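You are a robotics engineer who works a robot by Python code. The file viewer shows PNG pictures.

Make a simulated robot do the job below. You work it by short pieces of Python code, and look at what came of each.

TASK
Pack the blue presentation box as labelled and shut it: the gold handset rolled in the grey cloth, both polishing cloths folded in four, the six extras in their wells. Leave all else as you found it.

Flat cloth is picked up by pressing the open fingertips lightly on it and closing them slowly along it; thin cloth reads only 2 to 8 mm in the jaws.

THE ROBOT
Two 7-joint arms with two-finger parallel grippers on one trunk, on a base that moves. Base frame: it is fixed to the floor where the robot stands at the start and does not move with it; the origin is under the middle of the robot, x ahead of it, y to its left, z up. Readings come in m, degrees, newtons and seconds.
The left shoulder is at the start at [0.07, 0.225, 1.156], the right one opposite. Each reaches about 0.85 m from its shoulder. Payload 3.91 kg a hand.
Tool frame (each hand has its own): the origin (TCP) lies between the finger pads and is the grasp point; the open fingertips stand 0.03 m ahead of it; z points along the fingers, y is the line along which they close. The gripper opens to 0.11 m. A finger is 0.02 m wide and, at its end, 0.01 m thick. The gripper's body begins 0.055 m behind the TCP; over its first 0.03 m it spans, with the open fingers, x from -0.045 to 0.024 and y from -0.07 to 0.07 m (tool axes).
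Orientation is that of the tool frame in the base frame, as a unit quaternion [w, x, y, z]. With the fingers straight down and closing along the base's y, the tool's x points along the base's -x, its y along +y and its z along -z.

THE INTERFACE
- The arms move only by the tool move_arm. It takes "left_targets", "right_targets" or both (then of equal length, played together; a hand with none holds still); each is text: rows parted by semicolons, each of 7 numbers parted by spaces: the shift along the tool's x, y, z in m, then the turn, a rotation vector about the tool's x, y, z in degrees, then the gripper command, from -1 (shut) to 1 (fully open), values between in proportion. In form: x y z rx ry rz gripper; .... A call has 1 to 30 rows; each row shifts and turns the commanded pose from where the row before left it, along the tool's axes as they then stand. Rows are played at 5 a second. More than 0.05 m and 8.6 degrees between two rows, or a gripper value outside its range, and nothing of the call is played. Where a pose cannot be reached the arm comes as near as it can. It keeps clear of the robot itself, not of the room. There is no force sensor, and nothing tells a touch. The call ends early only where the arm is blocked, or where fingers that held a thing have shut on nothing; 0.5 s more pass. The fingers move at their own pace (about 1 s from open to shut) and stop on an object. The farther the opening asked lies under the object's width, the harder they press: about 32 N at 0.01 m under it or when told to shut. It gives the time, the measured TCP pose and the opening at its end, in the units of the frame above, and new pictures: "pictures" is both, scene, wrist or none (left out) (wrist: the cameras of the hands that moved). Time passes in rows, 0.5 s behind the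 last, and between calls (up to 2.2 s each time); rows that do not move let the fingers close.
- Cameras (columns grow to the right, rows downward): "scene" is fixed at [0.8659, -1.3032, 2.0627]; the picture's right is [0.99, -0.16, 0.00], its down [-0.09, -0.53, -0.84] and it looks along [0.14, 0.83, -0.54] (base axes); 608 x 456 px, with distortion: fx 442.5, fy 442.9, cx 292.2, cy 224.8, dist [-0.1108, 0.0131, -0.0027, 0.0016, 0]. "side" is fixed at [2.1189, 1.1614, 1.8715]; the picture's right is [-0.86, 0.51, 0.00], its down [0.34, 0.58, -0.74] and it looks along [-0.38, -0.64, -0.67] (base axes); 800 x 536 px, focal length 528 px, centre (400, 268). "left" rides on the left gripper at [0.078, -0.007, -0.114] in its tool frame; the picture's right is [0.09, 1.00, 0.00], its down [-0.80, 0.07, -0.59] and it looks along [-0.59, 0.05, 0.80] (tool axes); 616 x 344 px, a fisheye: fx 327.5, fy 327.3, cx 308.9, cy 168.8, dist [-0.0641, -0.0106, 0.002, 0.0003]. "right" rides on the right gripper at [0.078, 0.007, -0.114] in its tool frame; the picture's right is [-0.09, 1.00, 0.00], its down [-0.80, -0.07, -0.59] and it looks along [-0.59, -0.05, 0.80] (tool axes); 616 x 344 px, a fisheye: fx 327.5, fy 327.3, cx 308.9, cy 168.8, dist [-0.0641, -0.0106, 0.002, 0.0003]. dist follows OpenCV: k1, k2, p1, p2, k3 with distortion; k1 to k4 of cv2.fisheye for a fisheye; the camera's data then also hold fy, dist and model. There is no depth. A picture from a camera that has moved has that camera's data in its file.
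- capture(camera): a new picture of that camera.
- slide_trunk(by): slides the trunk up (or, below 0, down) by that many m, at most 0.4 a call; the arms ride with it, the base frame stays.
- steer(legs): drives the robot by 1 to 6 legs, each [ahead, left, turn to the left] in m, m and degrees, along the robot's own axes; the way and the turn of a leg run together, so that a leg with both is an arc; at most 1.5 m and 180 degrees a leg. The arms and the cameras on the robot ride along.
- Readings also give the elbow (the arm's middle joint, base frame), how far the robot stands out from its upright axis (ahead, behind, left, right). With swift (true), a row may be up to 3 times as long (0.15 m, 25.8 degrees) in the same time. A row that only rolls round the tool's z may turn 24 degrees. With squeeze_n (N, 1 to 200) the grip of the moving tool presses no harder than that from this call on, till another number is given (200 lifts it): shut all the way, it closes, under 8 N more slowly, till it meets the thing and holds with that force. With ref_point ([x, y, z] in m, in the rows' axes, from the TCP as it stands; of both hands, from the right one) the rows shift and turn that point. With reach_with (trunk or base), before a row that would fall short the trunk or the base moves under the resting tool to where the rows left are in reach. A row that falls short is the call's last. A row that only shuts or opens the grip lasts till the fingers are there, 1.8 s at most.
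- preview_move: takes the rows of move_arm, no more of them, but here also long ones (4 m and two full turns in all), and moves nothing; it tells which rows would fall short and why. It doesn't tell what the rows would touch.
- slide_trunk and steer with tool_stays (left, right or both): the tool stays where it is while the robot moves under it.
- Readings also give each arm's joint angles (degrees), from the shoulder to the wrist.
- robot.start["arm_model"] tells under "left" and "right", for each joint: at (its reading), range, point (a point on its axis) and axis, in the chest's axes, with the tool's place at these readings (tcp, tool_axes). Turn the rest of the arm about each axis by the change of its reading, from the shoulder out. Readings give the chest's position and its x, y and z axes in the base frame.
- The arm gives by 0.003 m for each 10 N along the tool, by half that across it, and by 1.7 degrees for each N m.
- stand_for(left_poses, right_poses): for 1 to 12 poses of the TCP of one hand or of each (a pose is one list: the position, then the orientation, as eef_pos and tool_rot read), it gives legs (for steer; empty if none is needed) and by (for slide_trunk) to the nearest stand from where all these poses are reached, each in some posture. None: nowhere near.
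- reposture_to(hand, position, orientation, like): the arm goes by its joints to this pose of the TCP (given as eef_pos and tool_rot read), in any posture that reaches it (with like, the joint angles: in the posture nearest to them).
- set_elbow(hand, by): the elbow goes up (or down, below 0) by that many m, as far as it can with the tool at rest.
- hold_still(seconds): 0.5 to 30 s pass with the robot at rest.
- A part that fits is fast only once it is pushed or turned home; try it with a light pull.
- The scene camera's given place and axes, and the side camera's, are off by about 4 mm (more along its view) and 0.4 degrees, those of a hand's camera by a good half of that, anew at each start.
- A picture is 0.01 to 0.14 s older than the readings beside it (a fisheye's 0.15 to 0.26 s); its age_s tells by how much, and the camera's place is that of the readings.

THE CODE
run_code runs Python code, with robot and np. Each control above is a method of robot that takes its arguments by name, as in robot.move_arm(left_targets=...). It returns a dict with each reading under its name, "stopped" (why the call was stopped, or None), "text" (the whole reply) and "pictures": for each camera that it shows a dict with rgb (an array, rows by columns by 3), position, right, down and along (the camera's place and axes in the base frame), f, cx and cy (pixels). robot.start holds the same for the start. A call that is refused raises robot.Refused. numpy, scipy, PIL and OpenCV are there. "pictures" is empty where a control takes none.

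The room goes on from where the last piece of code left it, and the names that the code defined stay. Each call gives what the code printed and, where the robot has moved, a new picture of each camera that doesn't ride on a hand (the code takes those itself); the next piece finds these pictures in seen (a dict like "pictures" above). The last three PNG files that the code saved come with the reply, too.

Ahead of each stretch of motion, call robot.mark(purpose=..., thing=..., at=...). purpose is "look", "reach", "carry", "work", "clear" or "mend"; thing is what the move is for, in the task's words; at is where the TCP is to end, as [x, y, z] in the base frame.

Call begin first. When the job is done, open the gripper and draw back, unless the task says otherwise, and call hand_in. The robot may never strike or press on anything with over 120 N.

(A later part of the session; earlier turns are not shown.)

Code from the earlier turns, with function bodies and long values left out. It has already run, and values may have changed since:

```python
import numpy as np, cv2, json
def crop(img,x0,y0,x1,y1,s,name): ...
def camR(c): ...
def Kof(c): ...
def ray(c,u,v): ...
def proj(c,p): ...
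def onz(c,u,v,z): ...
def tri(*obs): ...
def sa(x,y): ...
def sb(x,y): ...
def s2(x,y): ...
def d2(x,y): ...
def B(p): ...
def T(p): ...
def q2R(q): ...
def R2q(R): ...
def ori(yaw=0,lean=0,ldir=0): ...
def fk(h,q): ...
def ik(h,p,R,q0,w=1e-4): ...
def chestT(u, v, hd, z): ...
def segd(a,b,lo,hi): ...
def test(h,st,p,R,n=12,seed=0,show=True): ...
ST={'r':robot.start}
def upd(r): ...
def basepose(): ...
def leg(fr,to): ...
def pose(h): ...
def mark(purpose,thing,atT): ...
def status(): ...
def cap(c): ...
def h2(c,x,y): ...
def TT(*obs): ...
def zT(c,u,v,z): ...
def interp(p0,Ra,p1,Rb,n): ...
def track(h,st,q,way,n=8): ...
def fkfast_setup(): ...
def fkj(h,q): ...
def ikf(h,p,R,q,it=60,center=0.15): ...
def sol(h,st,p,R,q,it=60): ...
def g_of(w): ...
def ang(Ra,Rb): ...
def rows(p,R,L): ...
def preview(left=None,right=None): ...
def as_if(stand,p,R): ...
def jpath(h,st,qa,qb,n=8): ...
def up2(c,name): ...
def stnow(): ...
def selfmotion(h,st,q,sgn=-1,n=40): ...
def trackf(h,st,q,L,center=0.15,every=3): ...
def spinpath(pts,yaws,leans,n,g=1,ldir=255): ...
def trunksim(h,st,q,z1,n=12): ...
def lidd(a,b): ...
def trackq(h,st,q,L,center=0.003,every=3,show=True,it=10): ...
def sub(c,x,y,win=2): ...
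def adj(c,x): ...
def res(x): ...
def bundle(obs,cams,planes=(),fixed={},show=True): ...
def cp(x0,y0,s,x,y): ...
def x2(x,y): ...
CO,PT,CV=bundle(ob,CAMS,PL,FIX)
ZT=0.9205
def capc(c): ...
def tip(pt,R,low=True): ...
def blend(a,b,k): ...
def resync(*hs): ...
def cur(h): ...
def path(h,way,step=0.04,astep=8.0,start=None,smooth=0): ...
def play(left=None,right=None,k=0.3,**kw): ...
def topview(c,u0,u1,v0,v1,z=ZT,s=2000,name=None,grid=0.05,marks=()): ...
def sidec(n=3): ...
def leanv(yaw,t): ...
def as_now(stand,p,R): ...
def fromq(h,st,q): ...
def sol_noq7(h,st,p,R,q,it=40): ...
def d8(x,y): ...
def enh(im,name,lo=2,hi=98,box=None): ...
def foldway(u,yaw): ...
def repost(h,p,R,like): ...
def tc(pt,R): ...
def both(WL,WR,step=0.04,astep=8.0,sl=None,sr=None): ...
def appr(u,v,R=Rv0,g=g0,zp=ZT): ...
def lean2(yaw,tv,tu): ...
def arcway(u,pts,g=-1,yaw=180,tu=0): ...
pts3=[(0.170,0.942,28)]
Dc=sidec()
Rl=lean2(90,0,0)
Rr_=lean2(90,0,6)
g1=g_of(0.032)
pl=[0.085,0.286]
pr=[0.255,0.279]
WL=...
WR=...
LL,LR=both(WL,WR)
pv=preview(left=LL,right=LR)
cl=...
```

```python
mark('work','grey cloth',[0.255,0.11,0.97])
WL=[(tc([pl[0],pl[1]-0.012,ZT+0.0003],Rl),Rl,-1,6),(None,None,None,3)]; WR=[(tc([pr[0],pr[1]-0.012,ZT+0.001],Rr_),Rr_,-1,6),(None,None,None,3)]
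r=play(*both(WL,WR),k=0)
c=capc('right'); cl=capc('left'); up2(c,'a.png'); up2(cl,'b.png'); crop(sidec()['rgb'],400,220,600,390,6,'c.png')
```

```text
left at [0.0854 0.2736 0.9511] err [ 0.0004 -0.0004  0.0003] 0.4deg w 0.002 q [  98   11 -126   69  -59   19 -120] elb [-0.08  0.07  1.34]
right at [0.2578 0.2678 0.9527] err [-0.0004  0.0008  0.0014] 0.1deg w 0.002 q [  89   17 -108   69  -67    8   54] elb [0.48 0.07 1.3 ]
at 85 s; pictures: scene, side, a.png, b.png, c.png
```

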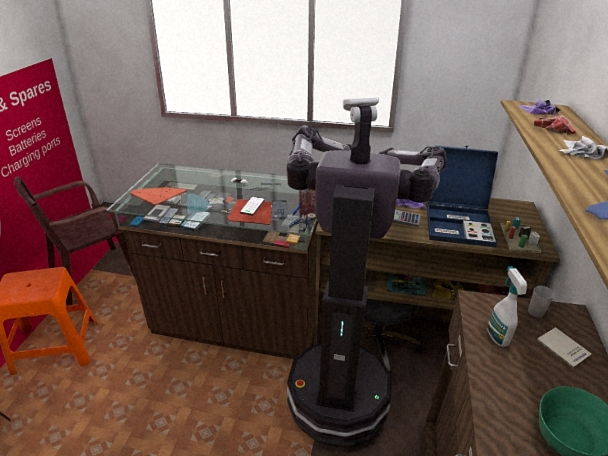

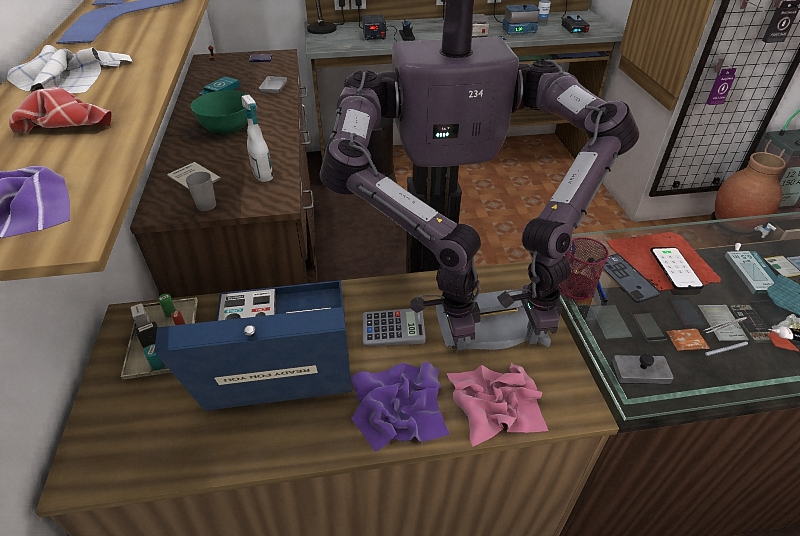

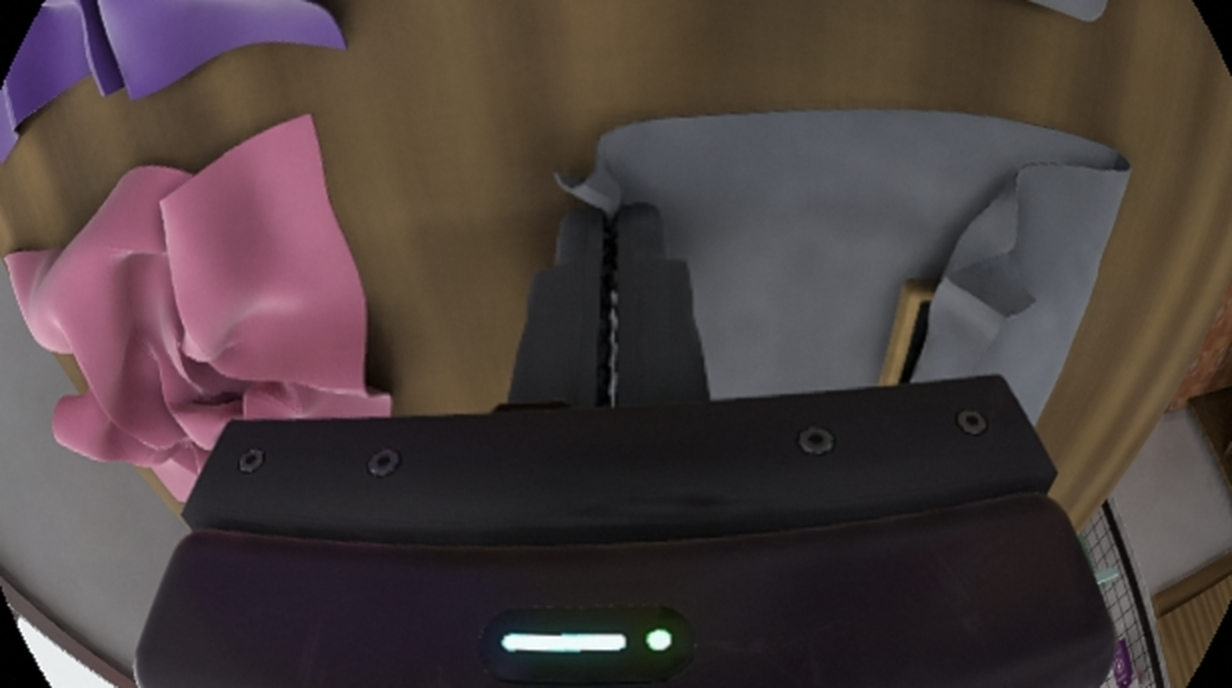

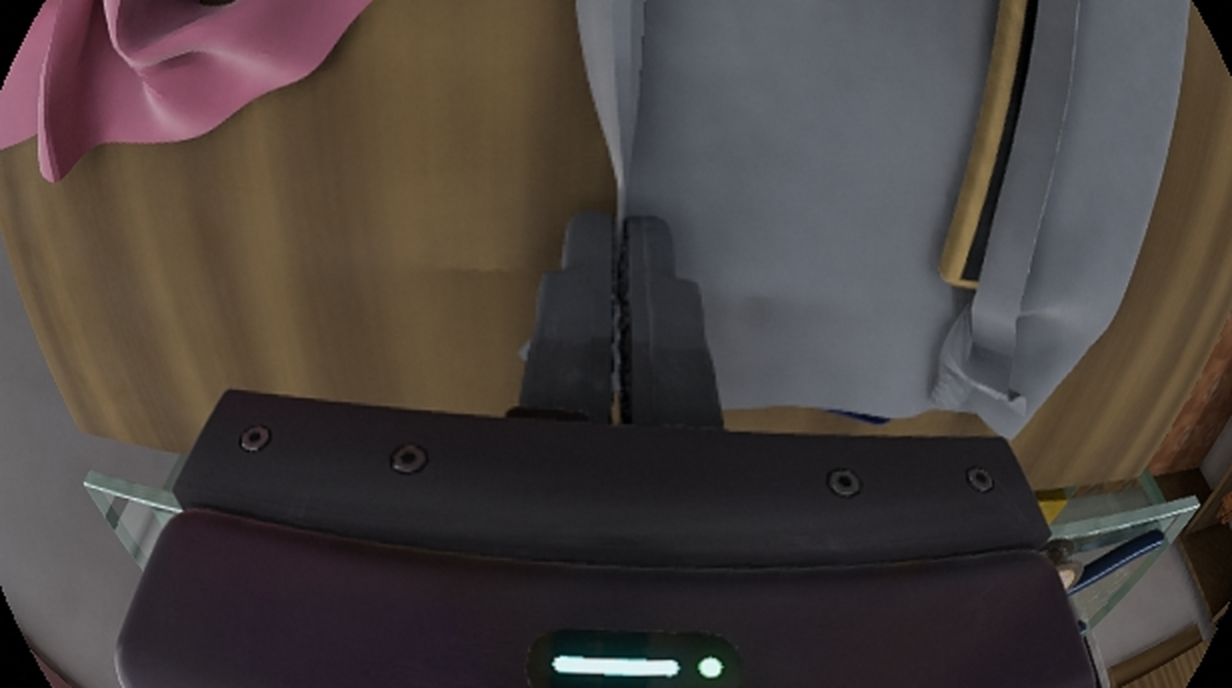

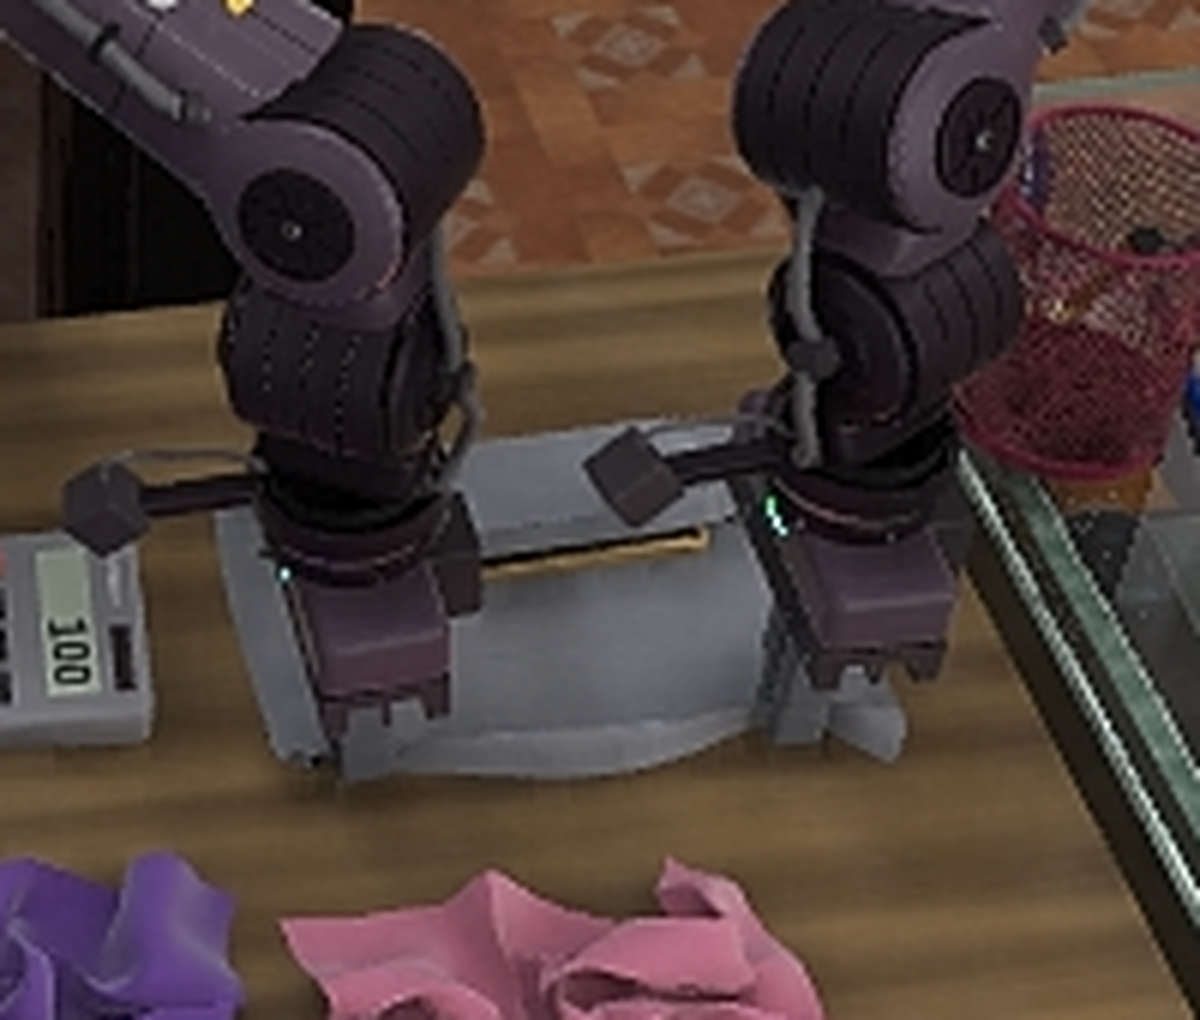

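```python
def arcpts(v0,z0,vc,zc,r1,thend,n,t0,t1,sgn=1):
    r0=np.hypot(v0-vc,z0-zc); a0=np.arctan2(z0-zc,sgn*(v0-vc)); out=[]
    for s_ in np.linspace(0,1,n+1)[1:]:
        e=s_*s_*(3-2*s_)*0.5+0.5*s_; a=a0+(np.radians(thend)-a0)*e; r_=r0+(r1-r0)*min(1,2*e)
        out.append((vc+sgn*r_*np.cos(a),zc+r_*np.sin(a),t0+(t1-t0)*e))
    return out
pL=arcpts(0.274,ZT,0.186,0.935,0.082,174,14,0,-38); pR=arcpts(0.267,ZT+0.001,0.186,0.935,0.077,174,14,0,-38)
LL,LR=both(arcway(0.085,pL,yaw=90),arcway(0.255,pR,yaw=90,tu=6))
pv=preview(left=LL,right=LR)
if 'every row' in pv['text']:
    r=play(LL,LR,k=0)
    c=capc('right'); cl=capc('left'); up2(c,'a.png'); up2(cl,'b.png'); crop(sidec()['rgb'],400,220,600,390,6,'c.png')
```

```text
every row is in reach
left at [0.0841 0.0859 0.9668] err [-0.0009 -0.     -0.0004] 0.3deg w 0.002 q [ 102   15 -131  130  -68  -50  -65] elb [-0.1   0.06  1.36]
right at [0.2581 0.0904 0.9662] err [-0.     -0.0007 -0.0004] 0.2deg w 0.002 q [  88   29 -118  129  -64  -58   93] elb [0.54 0.05 1.3 ]
at 89 s; pictures: scene, side, a.png, b.png, c.png
```

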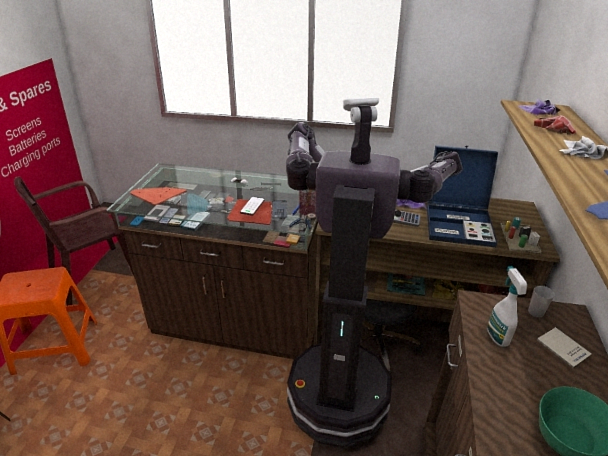

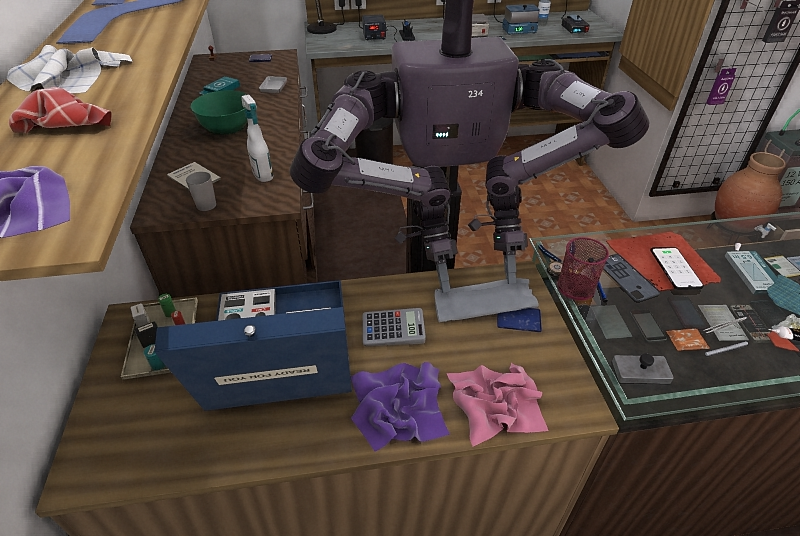

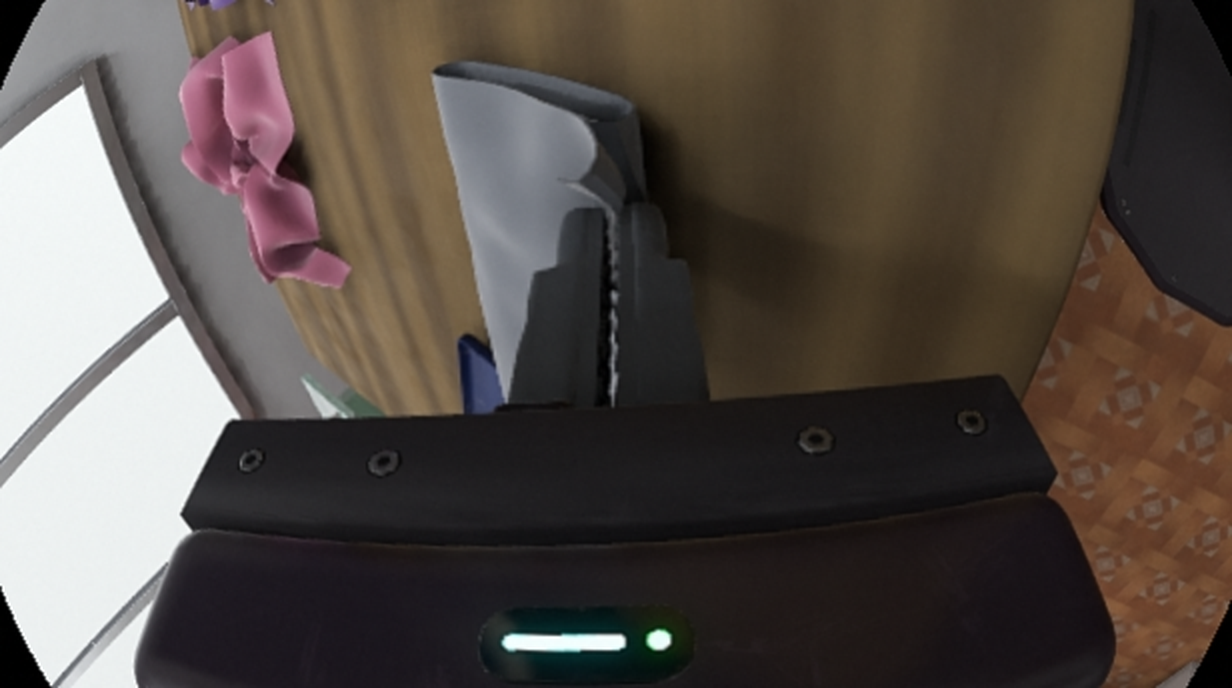

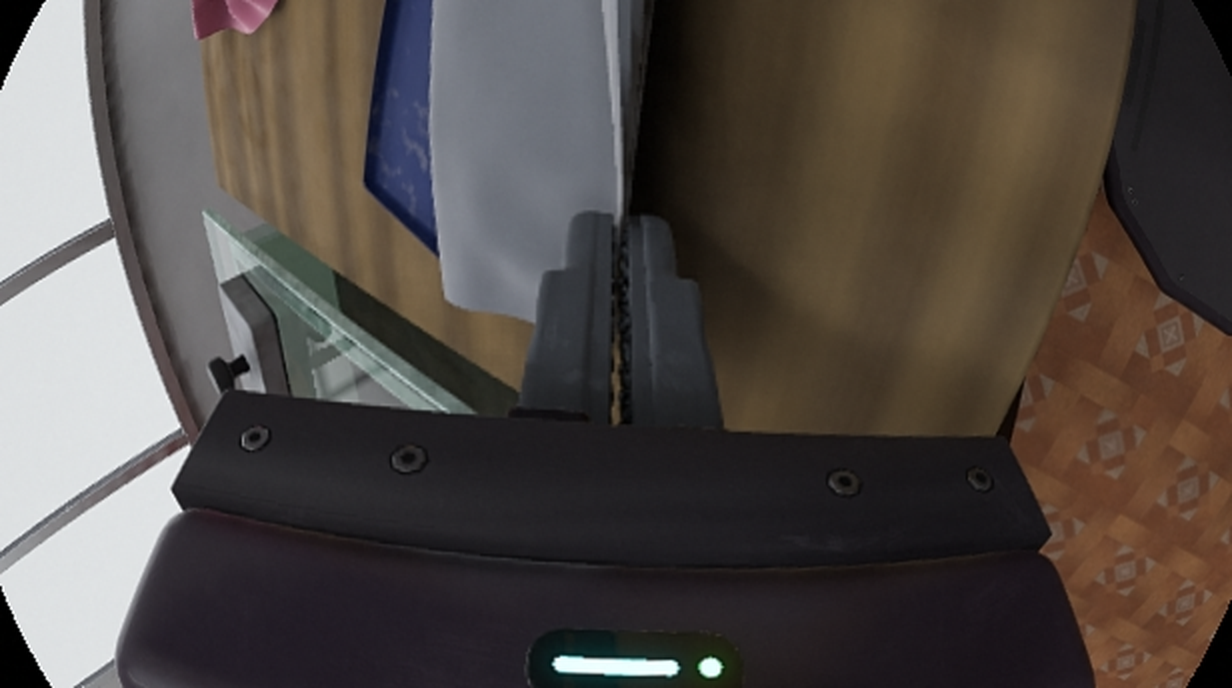

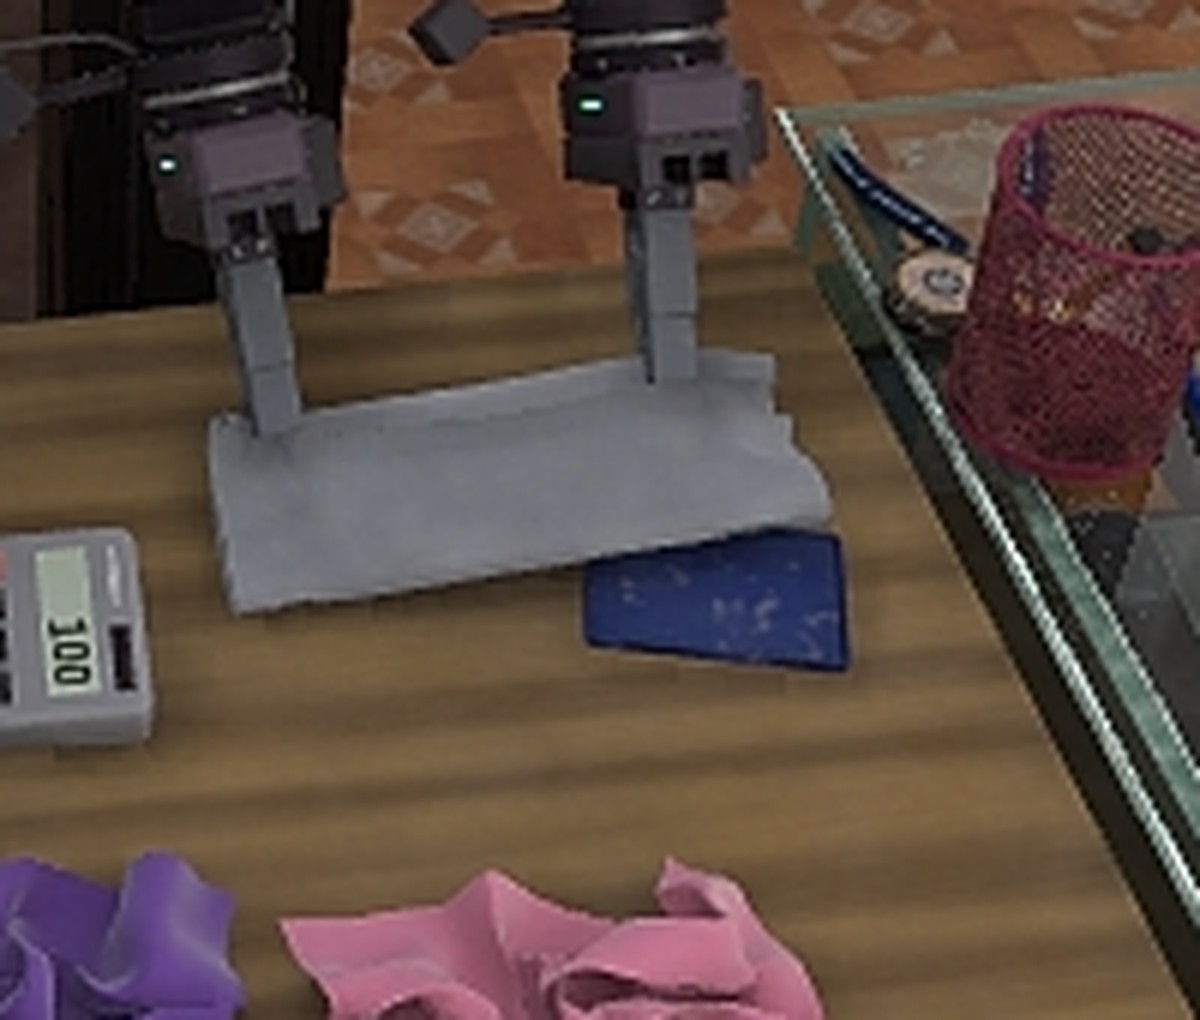

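```python
def rel(u,v,z,t,tu,yaw=90,w=0.022):
    R=lean2(yaw,t,tu); up=R[:,1]*np.sign(R[2,1]); p=np.array([u,v,z])
    return [(tc(p,R),R,-1,2),(tc(p+up*w/2*0.8,R),R,g_of(w),1),(None,None,None,2),(tc(p+up*w/2*0.8-R[:,2]*0.03+[0,-0.008,0],R),R,g_of(w),2)]
WL=rel(0.085,0.099,0.932,-38,0); WR=rel(0.255,0.104,0.932,-38,6)
R2=lean2(100,-20,0); WL+=[([0.05,0.0,1.06],R2,g_of(0.04))]
R2=lean2(90,-10,3); WR+=[([0.235,0.085,1.03],R2,0.8)]
LL,LR=both(WL,WR); pv=preview(left=LL,right=LR)
if 'every row' in pv['text']:
    r=play(LL[:5],LR[:5],k=0)
    mark('clear','grey cloth',[0.235,0.085,1.03])
    r=play(LL[5:],LR[5:],k=0.3)
    c=capc('right'); Dc=sidec(); up2(c,'a.png'); topview(Dc,-0.05,0.35,0.0,0.3,z=0.935,s=3000,name='b.png'); crop(Dc['rgb'],400,220,600,390,6,'c.png')
```

```text
left hand would fall short: row 10, 11 (row 10: joint 4, 5 at its end (1 is at the shoulder); short by 0.026 m and 5.0 degrees; the last pose is in reach with the trunk moved by 0.1 m; with reach_with the robot looks for a place from which the rows are in reach)
at 89 s; pictures: scene, side
```

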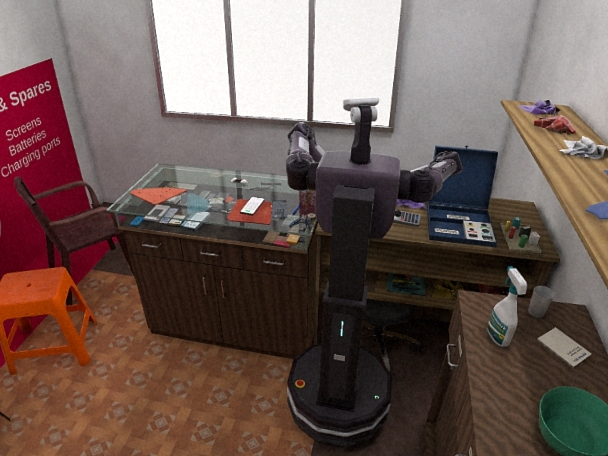

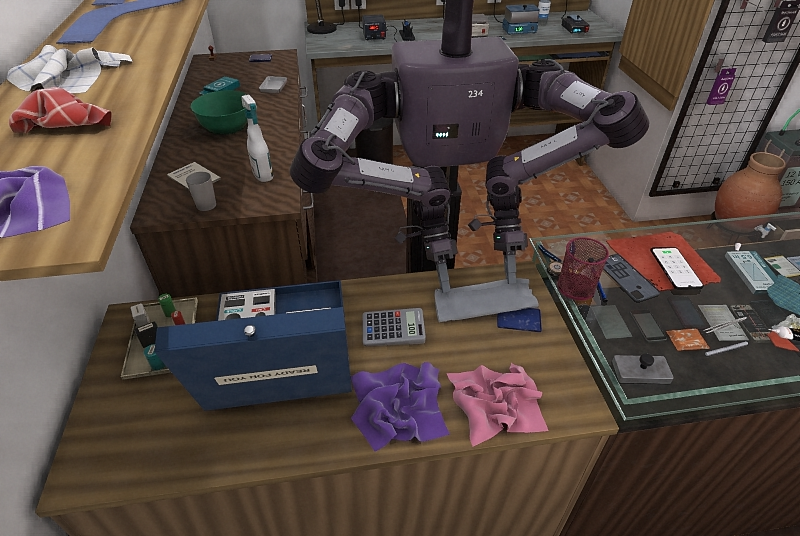

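```python
WL=rel(0.085,0.099,0.932,-38,0); WR=rel(0.255,0.104,0.932,-38,6)
WL+=[([0.07,0.07,1.05],lean2(100,-20,0),g_of(0.04)),([0.02,0.07,1.15],lean2(130,0,0),g_of(0.04))]
WR+=[([0.255,0.085,1.02],lean2(90,-22,6),0.4),([0.23,0.13,1.04],lean2(90,-2,3),1)]
LL,LR=both(WL,WR); pv=preview(left=LL,right=LR)
if 'every row' in pv['text']:
    r=play(LL[:5],LR[:5],k=0)
    mark('clear','grey cloth',[0.23,0.13,1.04])
    r=play(LL[5:],LR[5:],k=0.3)
    c=capc('right'); Dc=sidec(); up2(c,'a.png'); topview(Dc,-0.05,0.35,0.0,0.3,z=0.935,s=3000,name='b.png'); crop(Dc['rgb'],400,220,600,390,6,'c.png')
```

```text
every row is in reach
left at [0.0844 0.0873 0.9611] err [-0.0006 -0.0001  0.    ] 0.3deg w 0.0218 q [ 101   15 -132  130  -67  -51  -66] elb [-0.1   0.06  1.36]
right at [0.2582 0.0923 0.9613] err [ 0.0001 -0.0003  0.0004] 0.4deg w 0.0218 q [  89   29 -120  129  -62  -58   91] elb [0.54 0.05 1.3 ]
left at [0.0192 0.0712 1.1495] err [-0.0008  0.0012 -0.0005] 0.2deg w 0.0394 q [ 136   44 -119  130  -73   27  -58] elb [-0.24 -0.06  1.47]
right at [0.2297 0.1306 1.0397] err [-0.0003  0.0006 -0.0003] 0.1deg w 0.11 q [ 105   24 -109  109  -70    7   85] elb [0.51 0.05 1.38]
at 93 s; pictures: scene, side, a.png, b.png, c.png
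```

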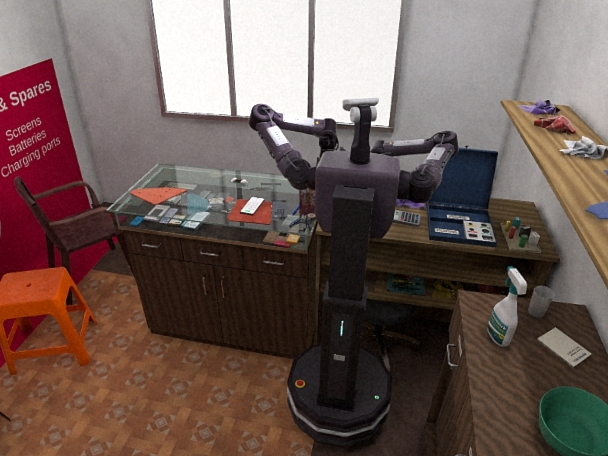

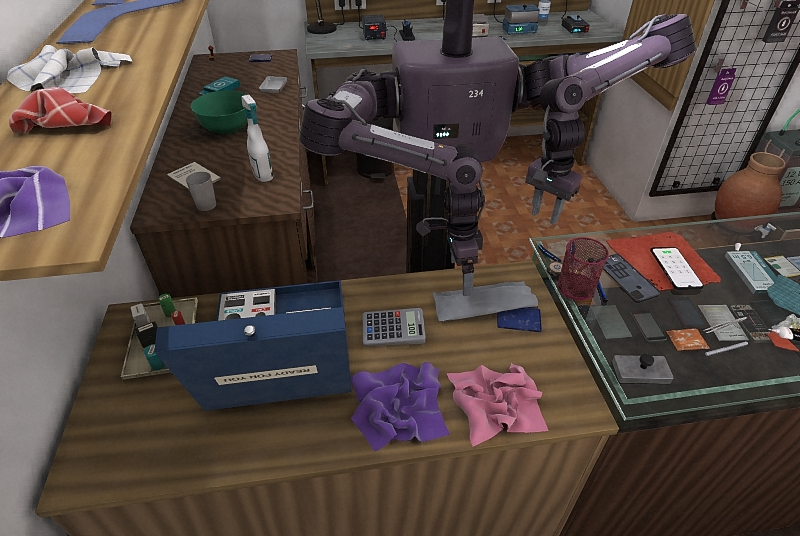

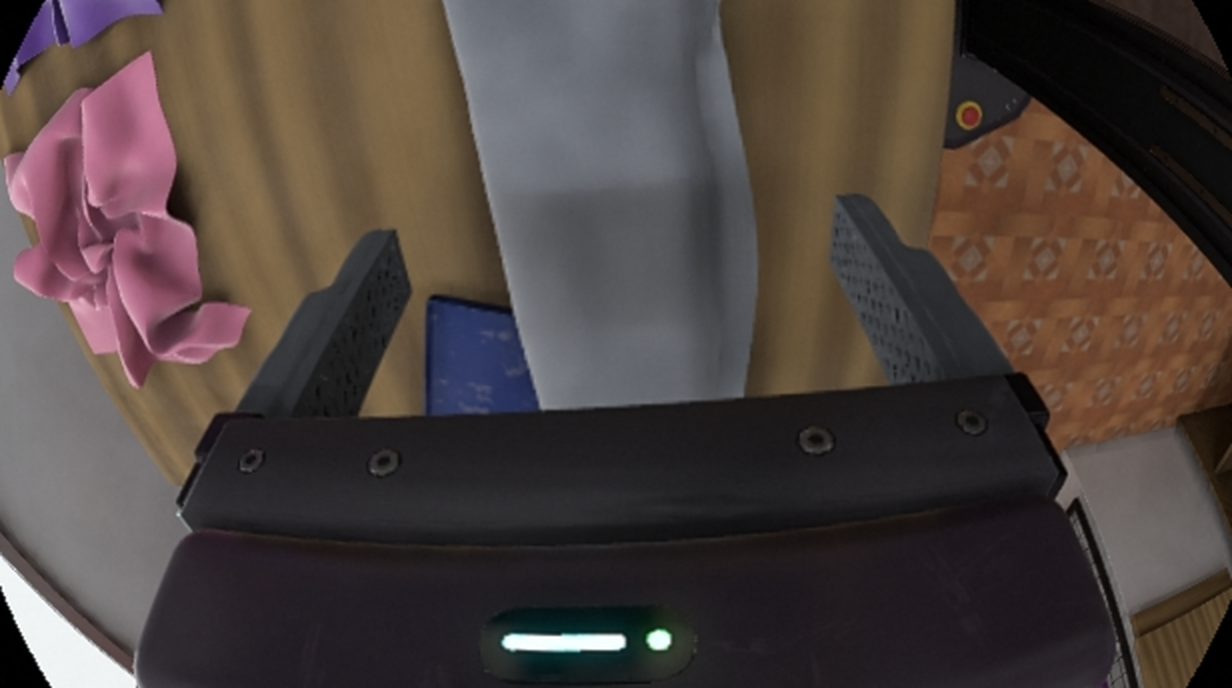

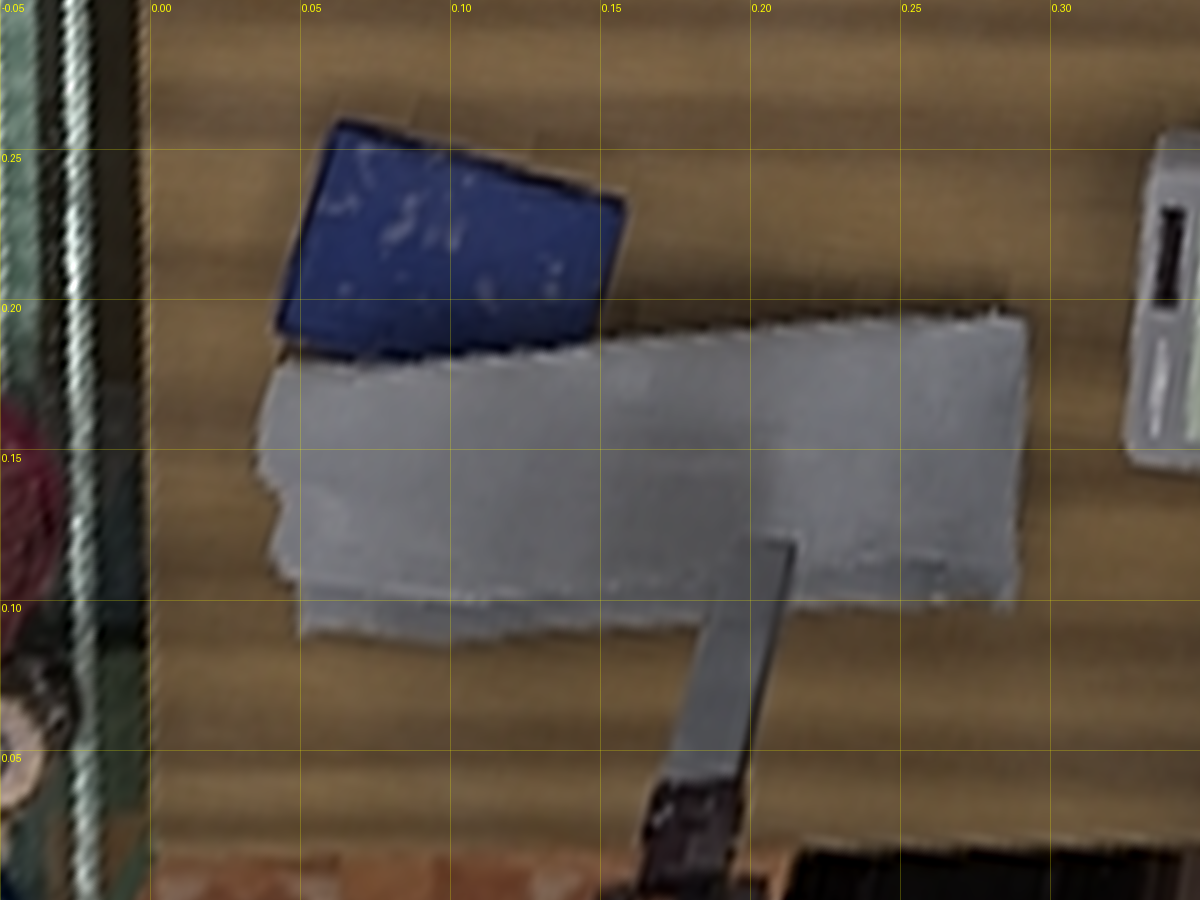

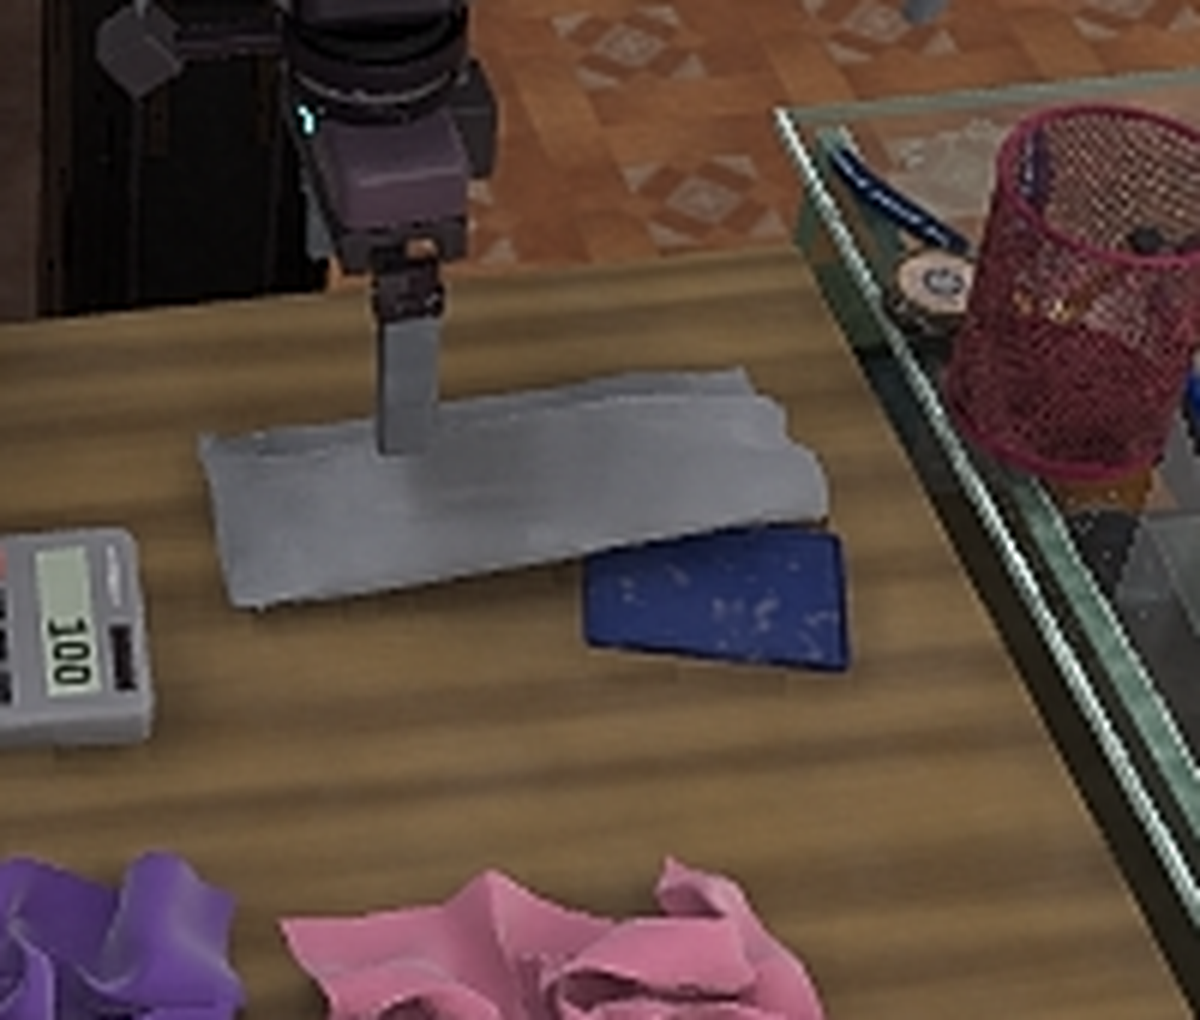

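```python
topview(c,0.0,0.32,0.03,0.27,z=0.933,s=3500,name='a.png',grid=0.02)
topview(CV['R4'],0.49,0.85,0.0,0.36,z=0.948,s=3000,name='b.png',grid=0.02)
topview(CV['R3'],0.49,0.85,0.0,0.36,z=0.948,s=3000,name='c.png',grid=0.02)
```

```text
at 93 s; pictures: a.png, b.png, c.png
```

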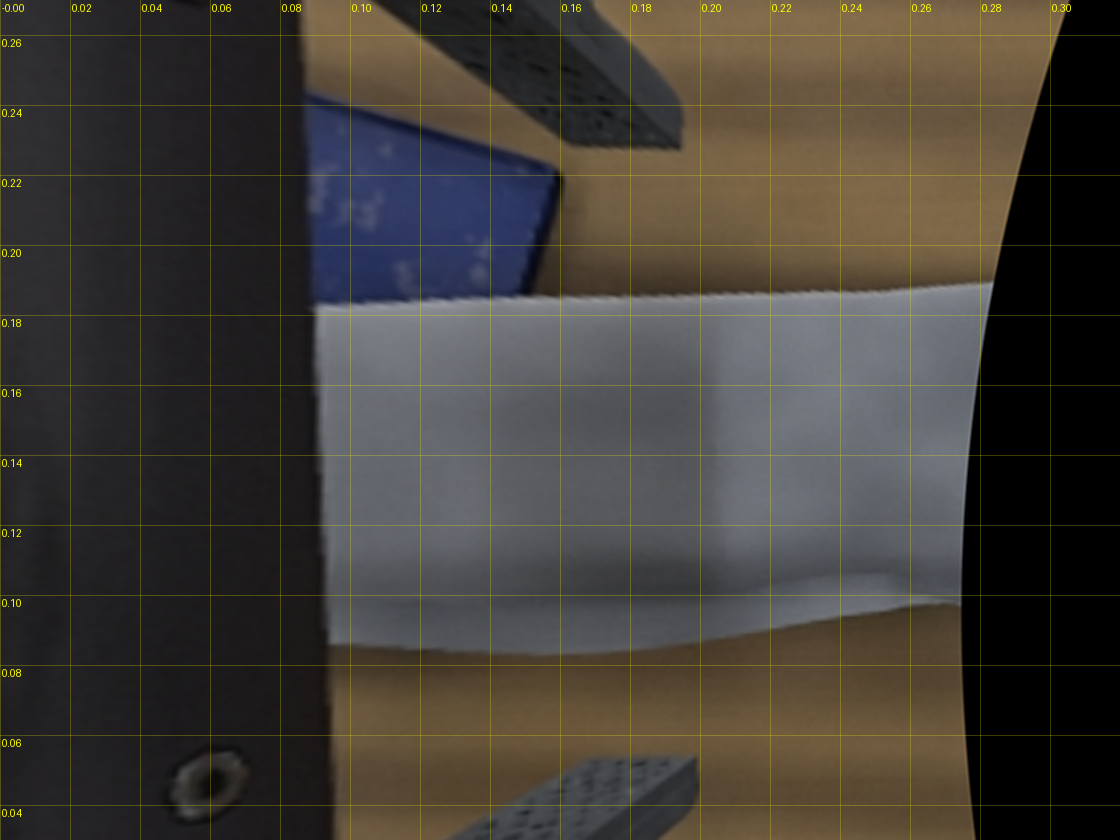

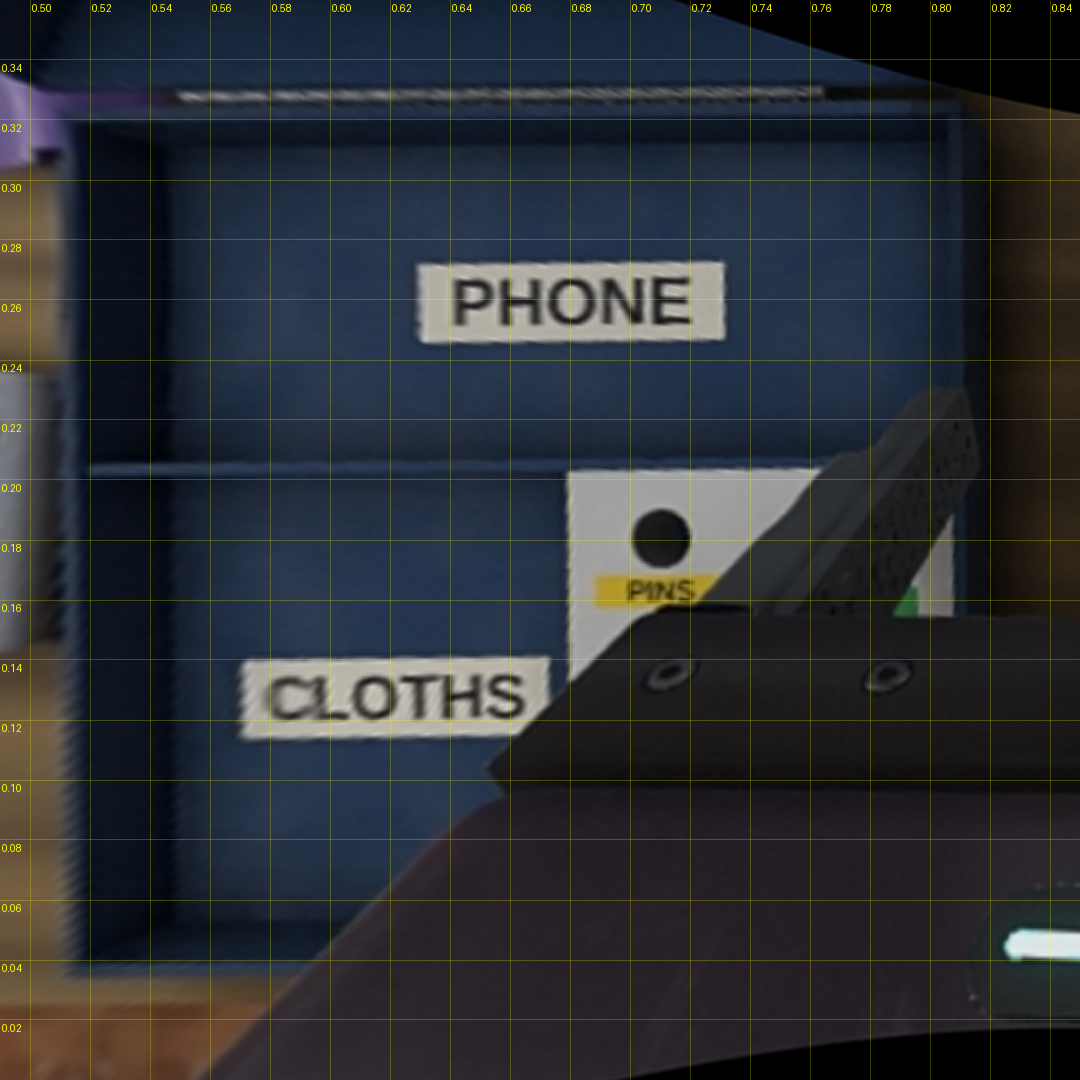

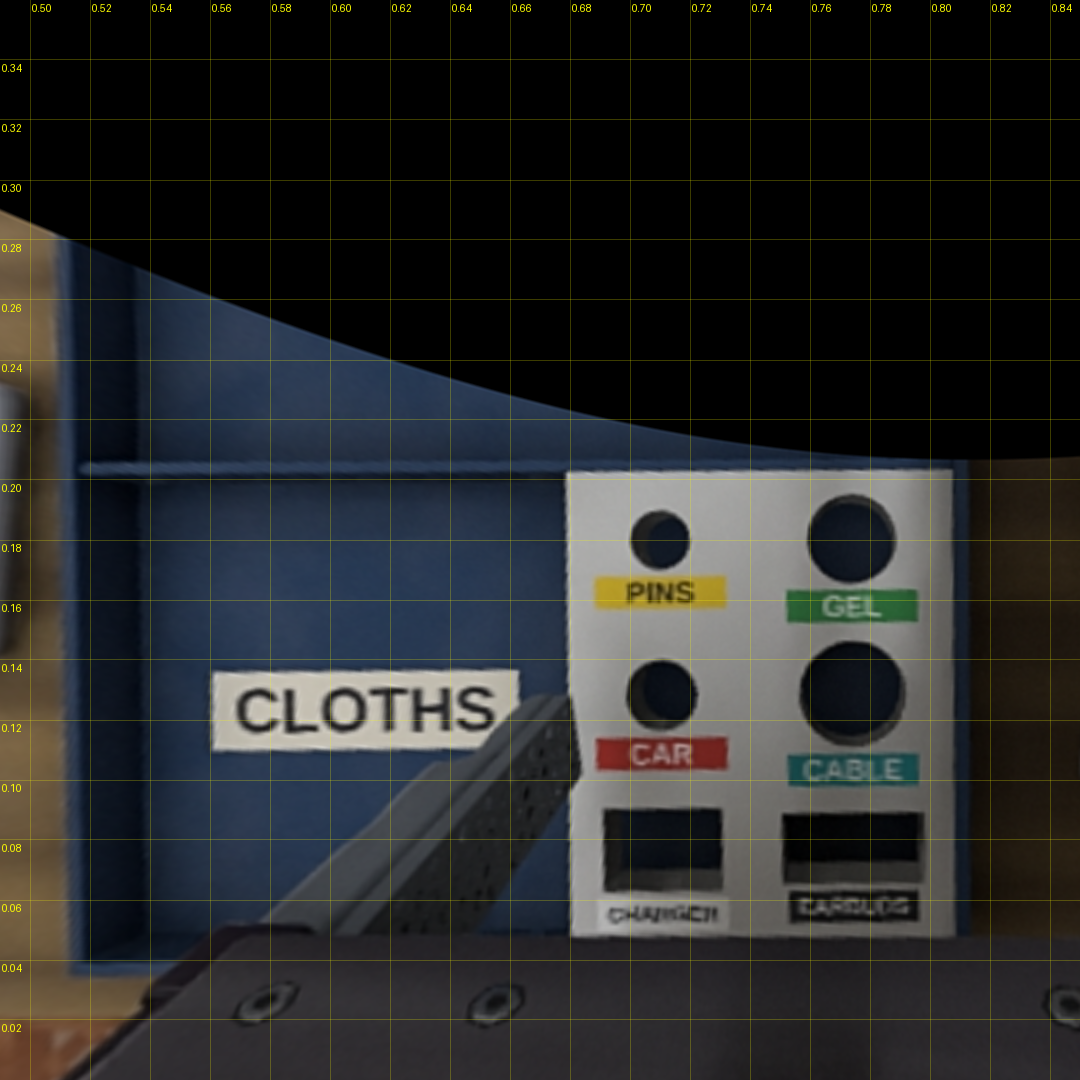

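```python
Rb=lean2(91.5,0,0); gb=g_of(0.087); pb=[0.172,0.148]
mark('reach','gold handset rolled in the grey cloth',tc([*pb,ZT+0.003],Rb))
Lx=path('right',[(tc([pb[0]+0.01,pb[1],0.975],Rb),Rb,gb,3),(tc([*pb,0.945],Rb),Rb,gb,2),(tc([*pb,ZT+0.0028],Rb),Rb,gb,3),(None,None,None,1)])
Rb2=lean2(90.6,0,0)
Lcar=path('right',[(tc([*pb,1.0],Rb),Rb,-1),(tc([0.42,0.20,1.01],Rb2),Rb2,-1),(tc([0.668,0.275,1.0],Rb2),Rb2,-1),(tc([0.668,0.264,0.93],Rb2),Rb2,-1)],start=Lx[-1])
preview(right=Lx+Lcar); o=trackq('right',stnow(),ST['r']['right_joint angles'],Lx+Lcar,every=4,center=0.04,it=14)
r=play(right=Lx,k=0)
c=capc('right'); up2(c,'a.png'); crop(sidec()['rgb'],400,220,600,390,6,'c.png')
```

```text
every row is in reach
0 [0.21 0.14 1.03] 0.000 [ 104.   19. -110.  103.  -70.    8.   84.] [0.49 0.06 1.38] shelf 0.30 lid 0.36
4 [0.17 0.15 0.98] 0.000 [  98.    7. -114.   90.  -67.    8.   82.] [0.43 0.07 1.35] shelf 0.37 lid 0.36
8 [0.17 0.15 0.95] 0.000 [  95.    6. -115.   88.  -66.    6.   80.] [0.42 0.07 1.33] shelf 0.37 lid 0.35
12 [0.24 0.16 1.03] 0.000 [ 106.   20. -114.   98.  -70.   12.   77.] [0.49 0.05 1.39] shelf 0.30 lid 0.34
16 [0.38 0.19 1.04] 0.000 [ 110.   39. -120.  100.  -71.   13.   58.] [0.59 0.01 1.39] shelf 0.20 lid 0.23
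20 [0.53 0.23 1.04] 0.000 [ 110.   49. -124.   84.  -73.   15.   33.] [ 0.63 -0.03  1.38] shelf 0.17 lid 0.15
24 [0.67 0.28 1.03] 0.000 [ 102.   45. -127.   49.  -74.   25.    4.] [ 0.61 -0.    1.35] shelf 0.19 lid 0.10
26 [0.67 0.26 0.96] 0.000 [  93.   46. -123.   49.  -67.   21.    6.] [ 0.61 -0.01  1.32] shelf 0.20 lid 0.09
right at [0.1716 0.1484 0.9532] err [-0.0004  0.0004 -0.0001] 0.3deg w 0.087 q [  94    6 -115   89  -66    5   81] elb [0.42 0.07 1.33]
at 96 s; pictures: scene, side, a.png, c.png
```

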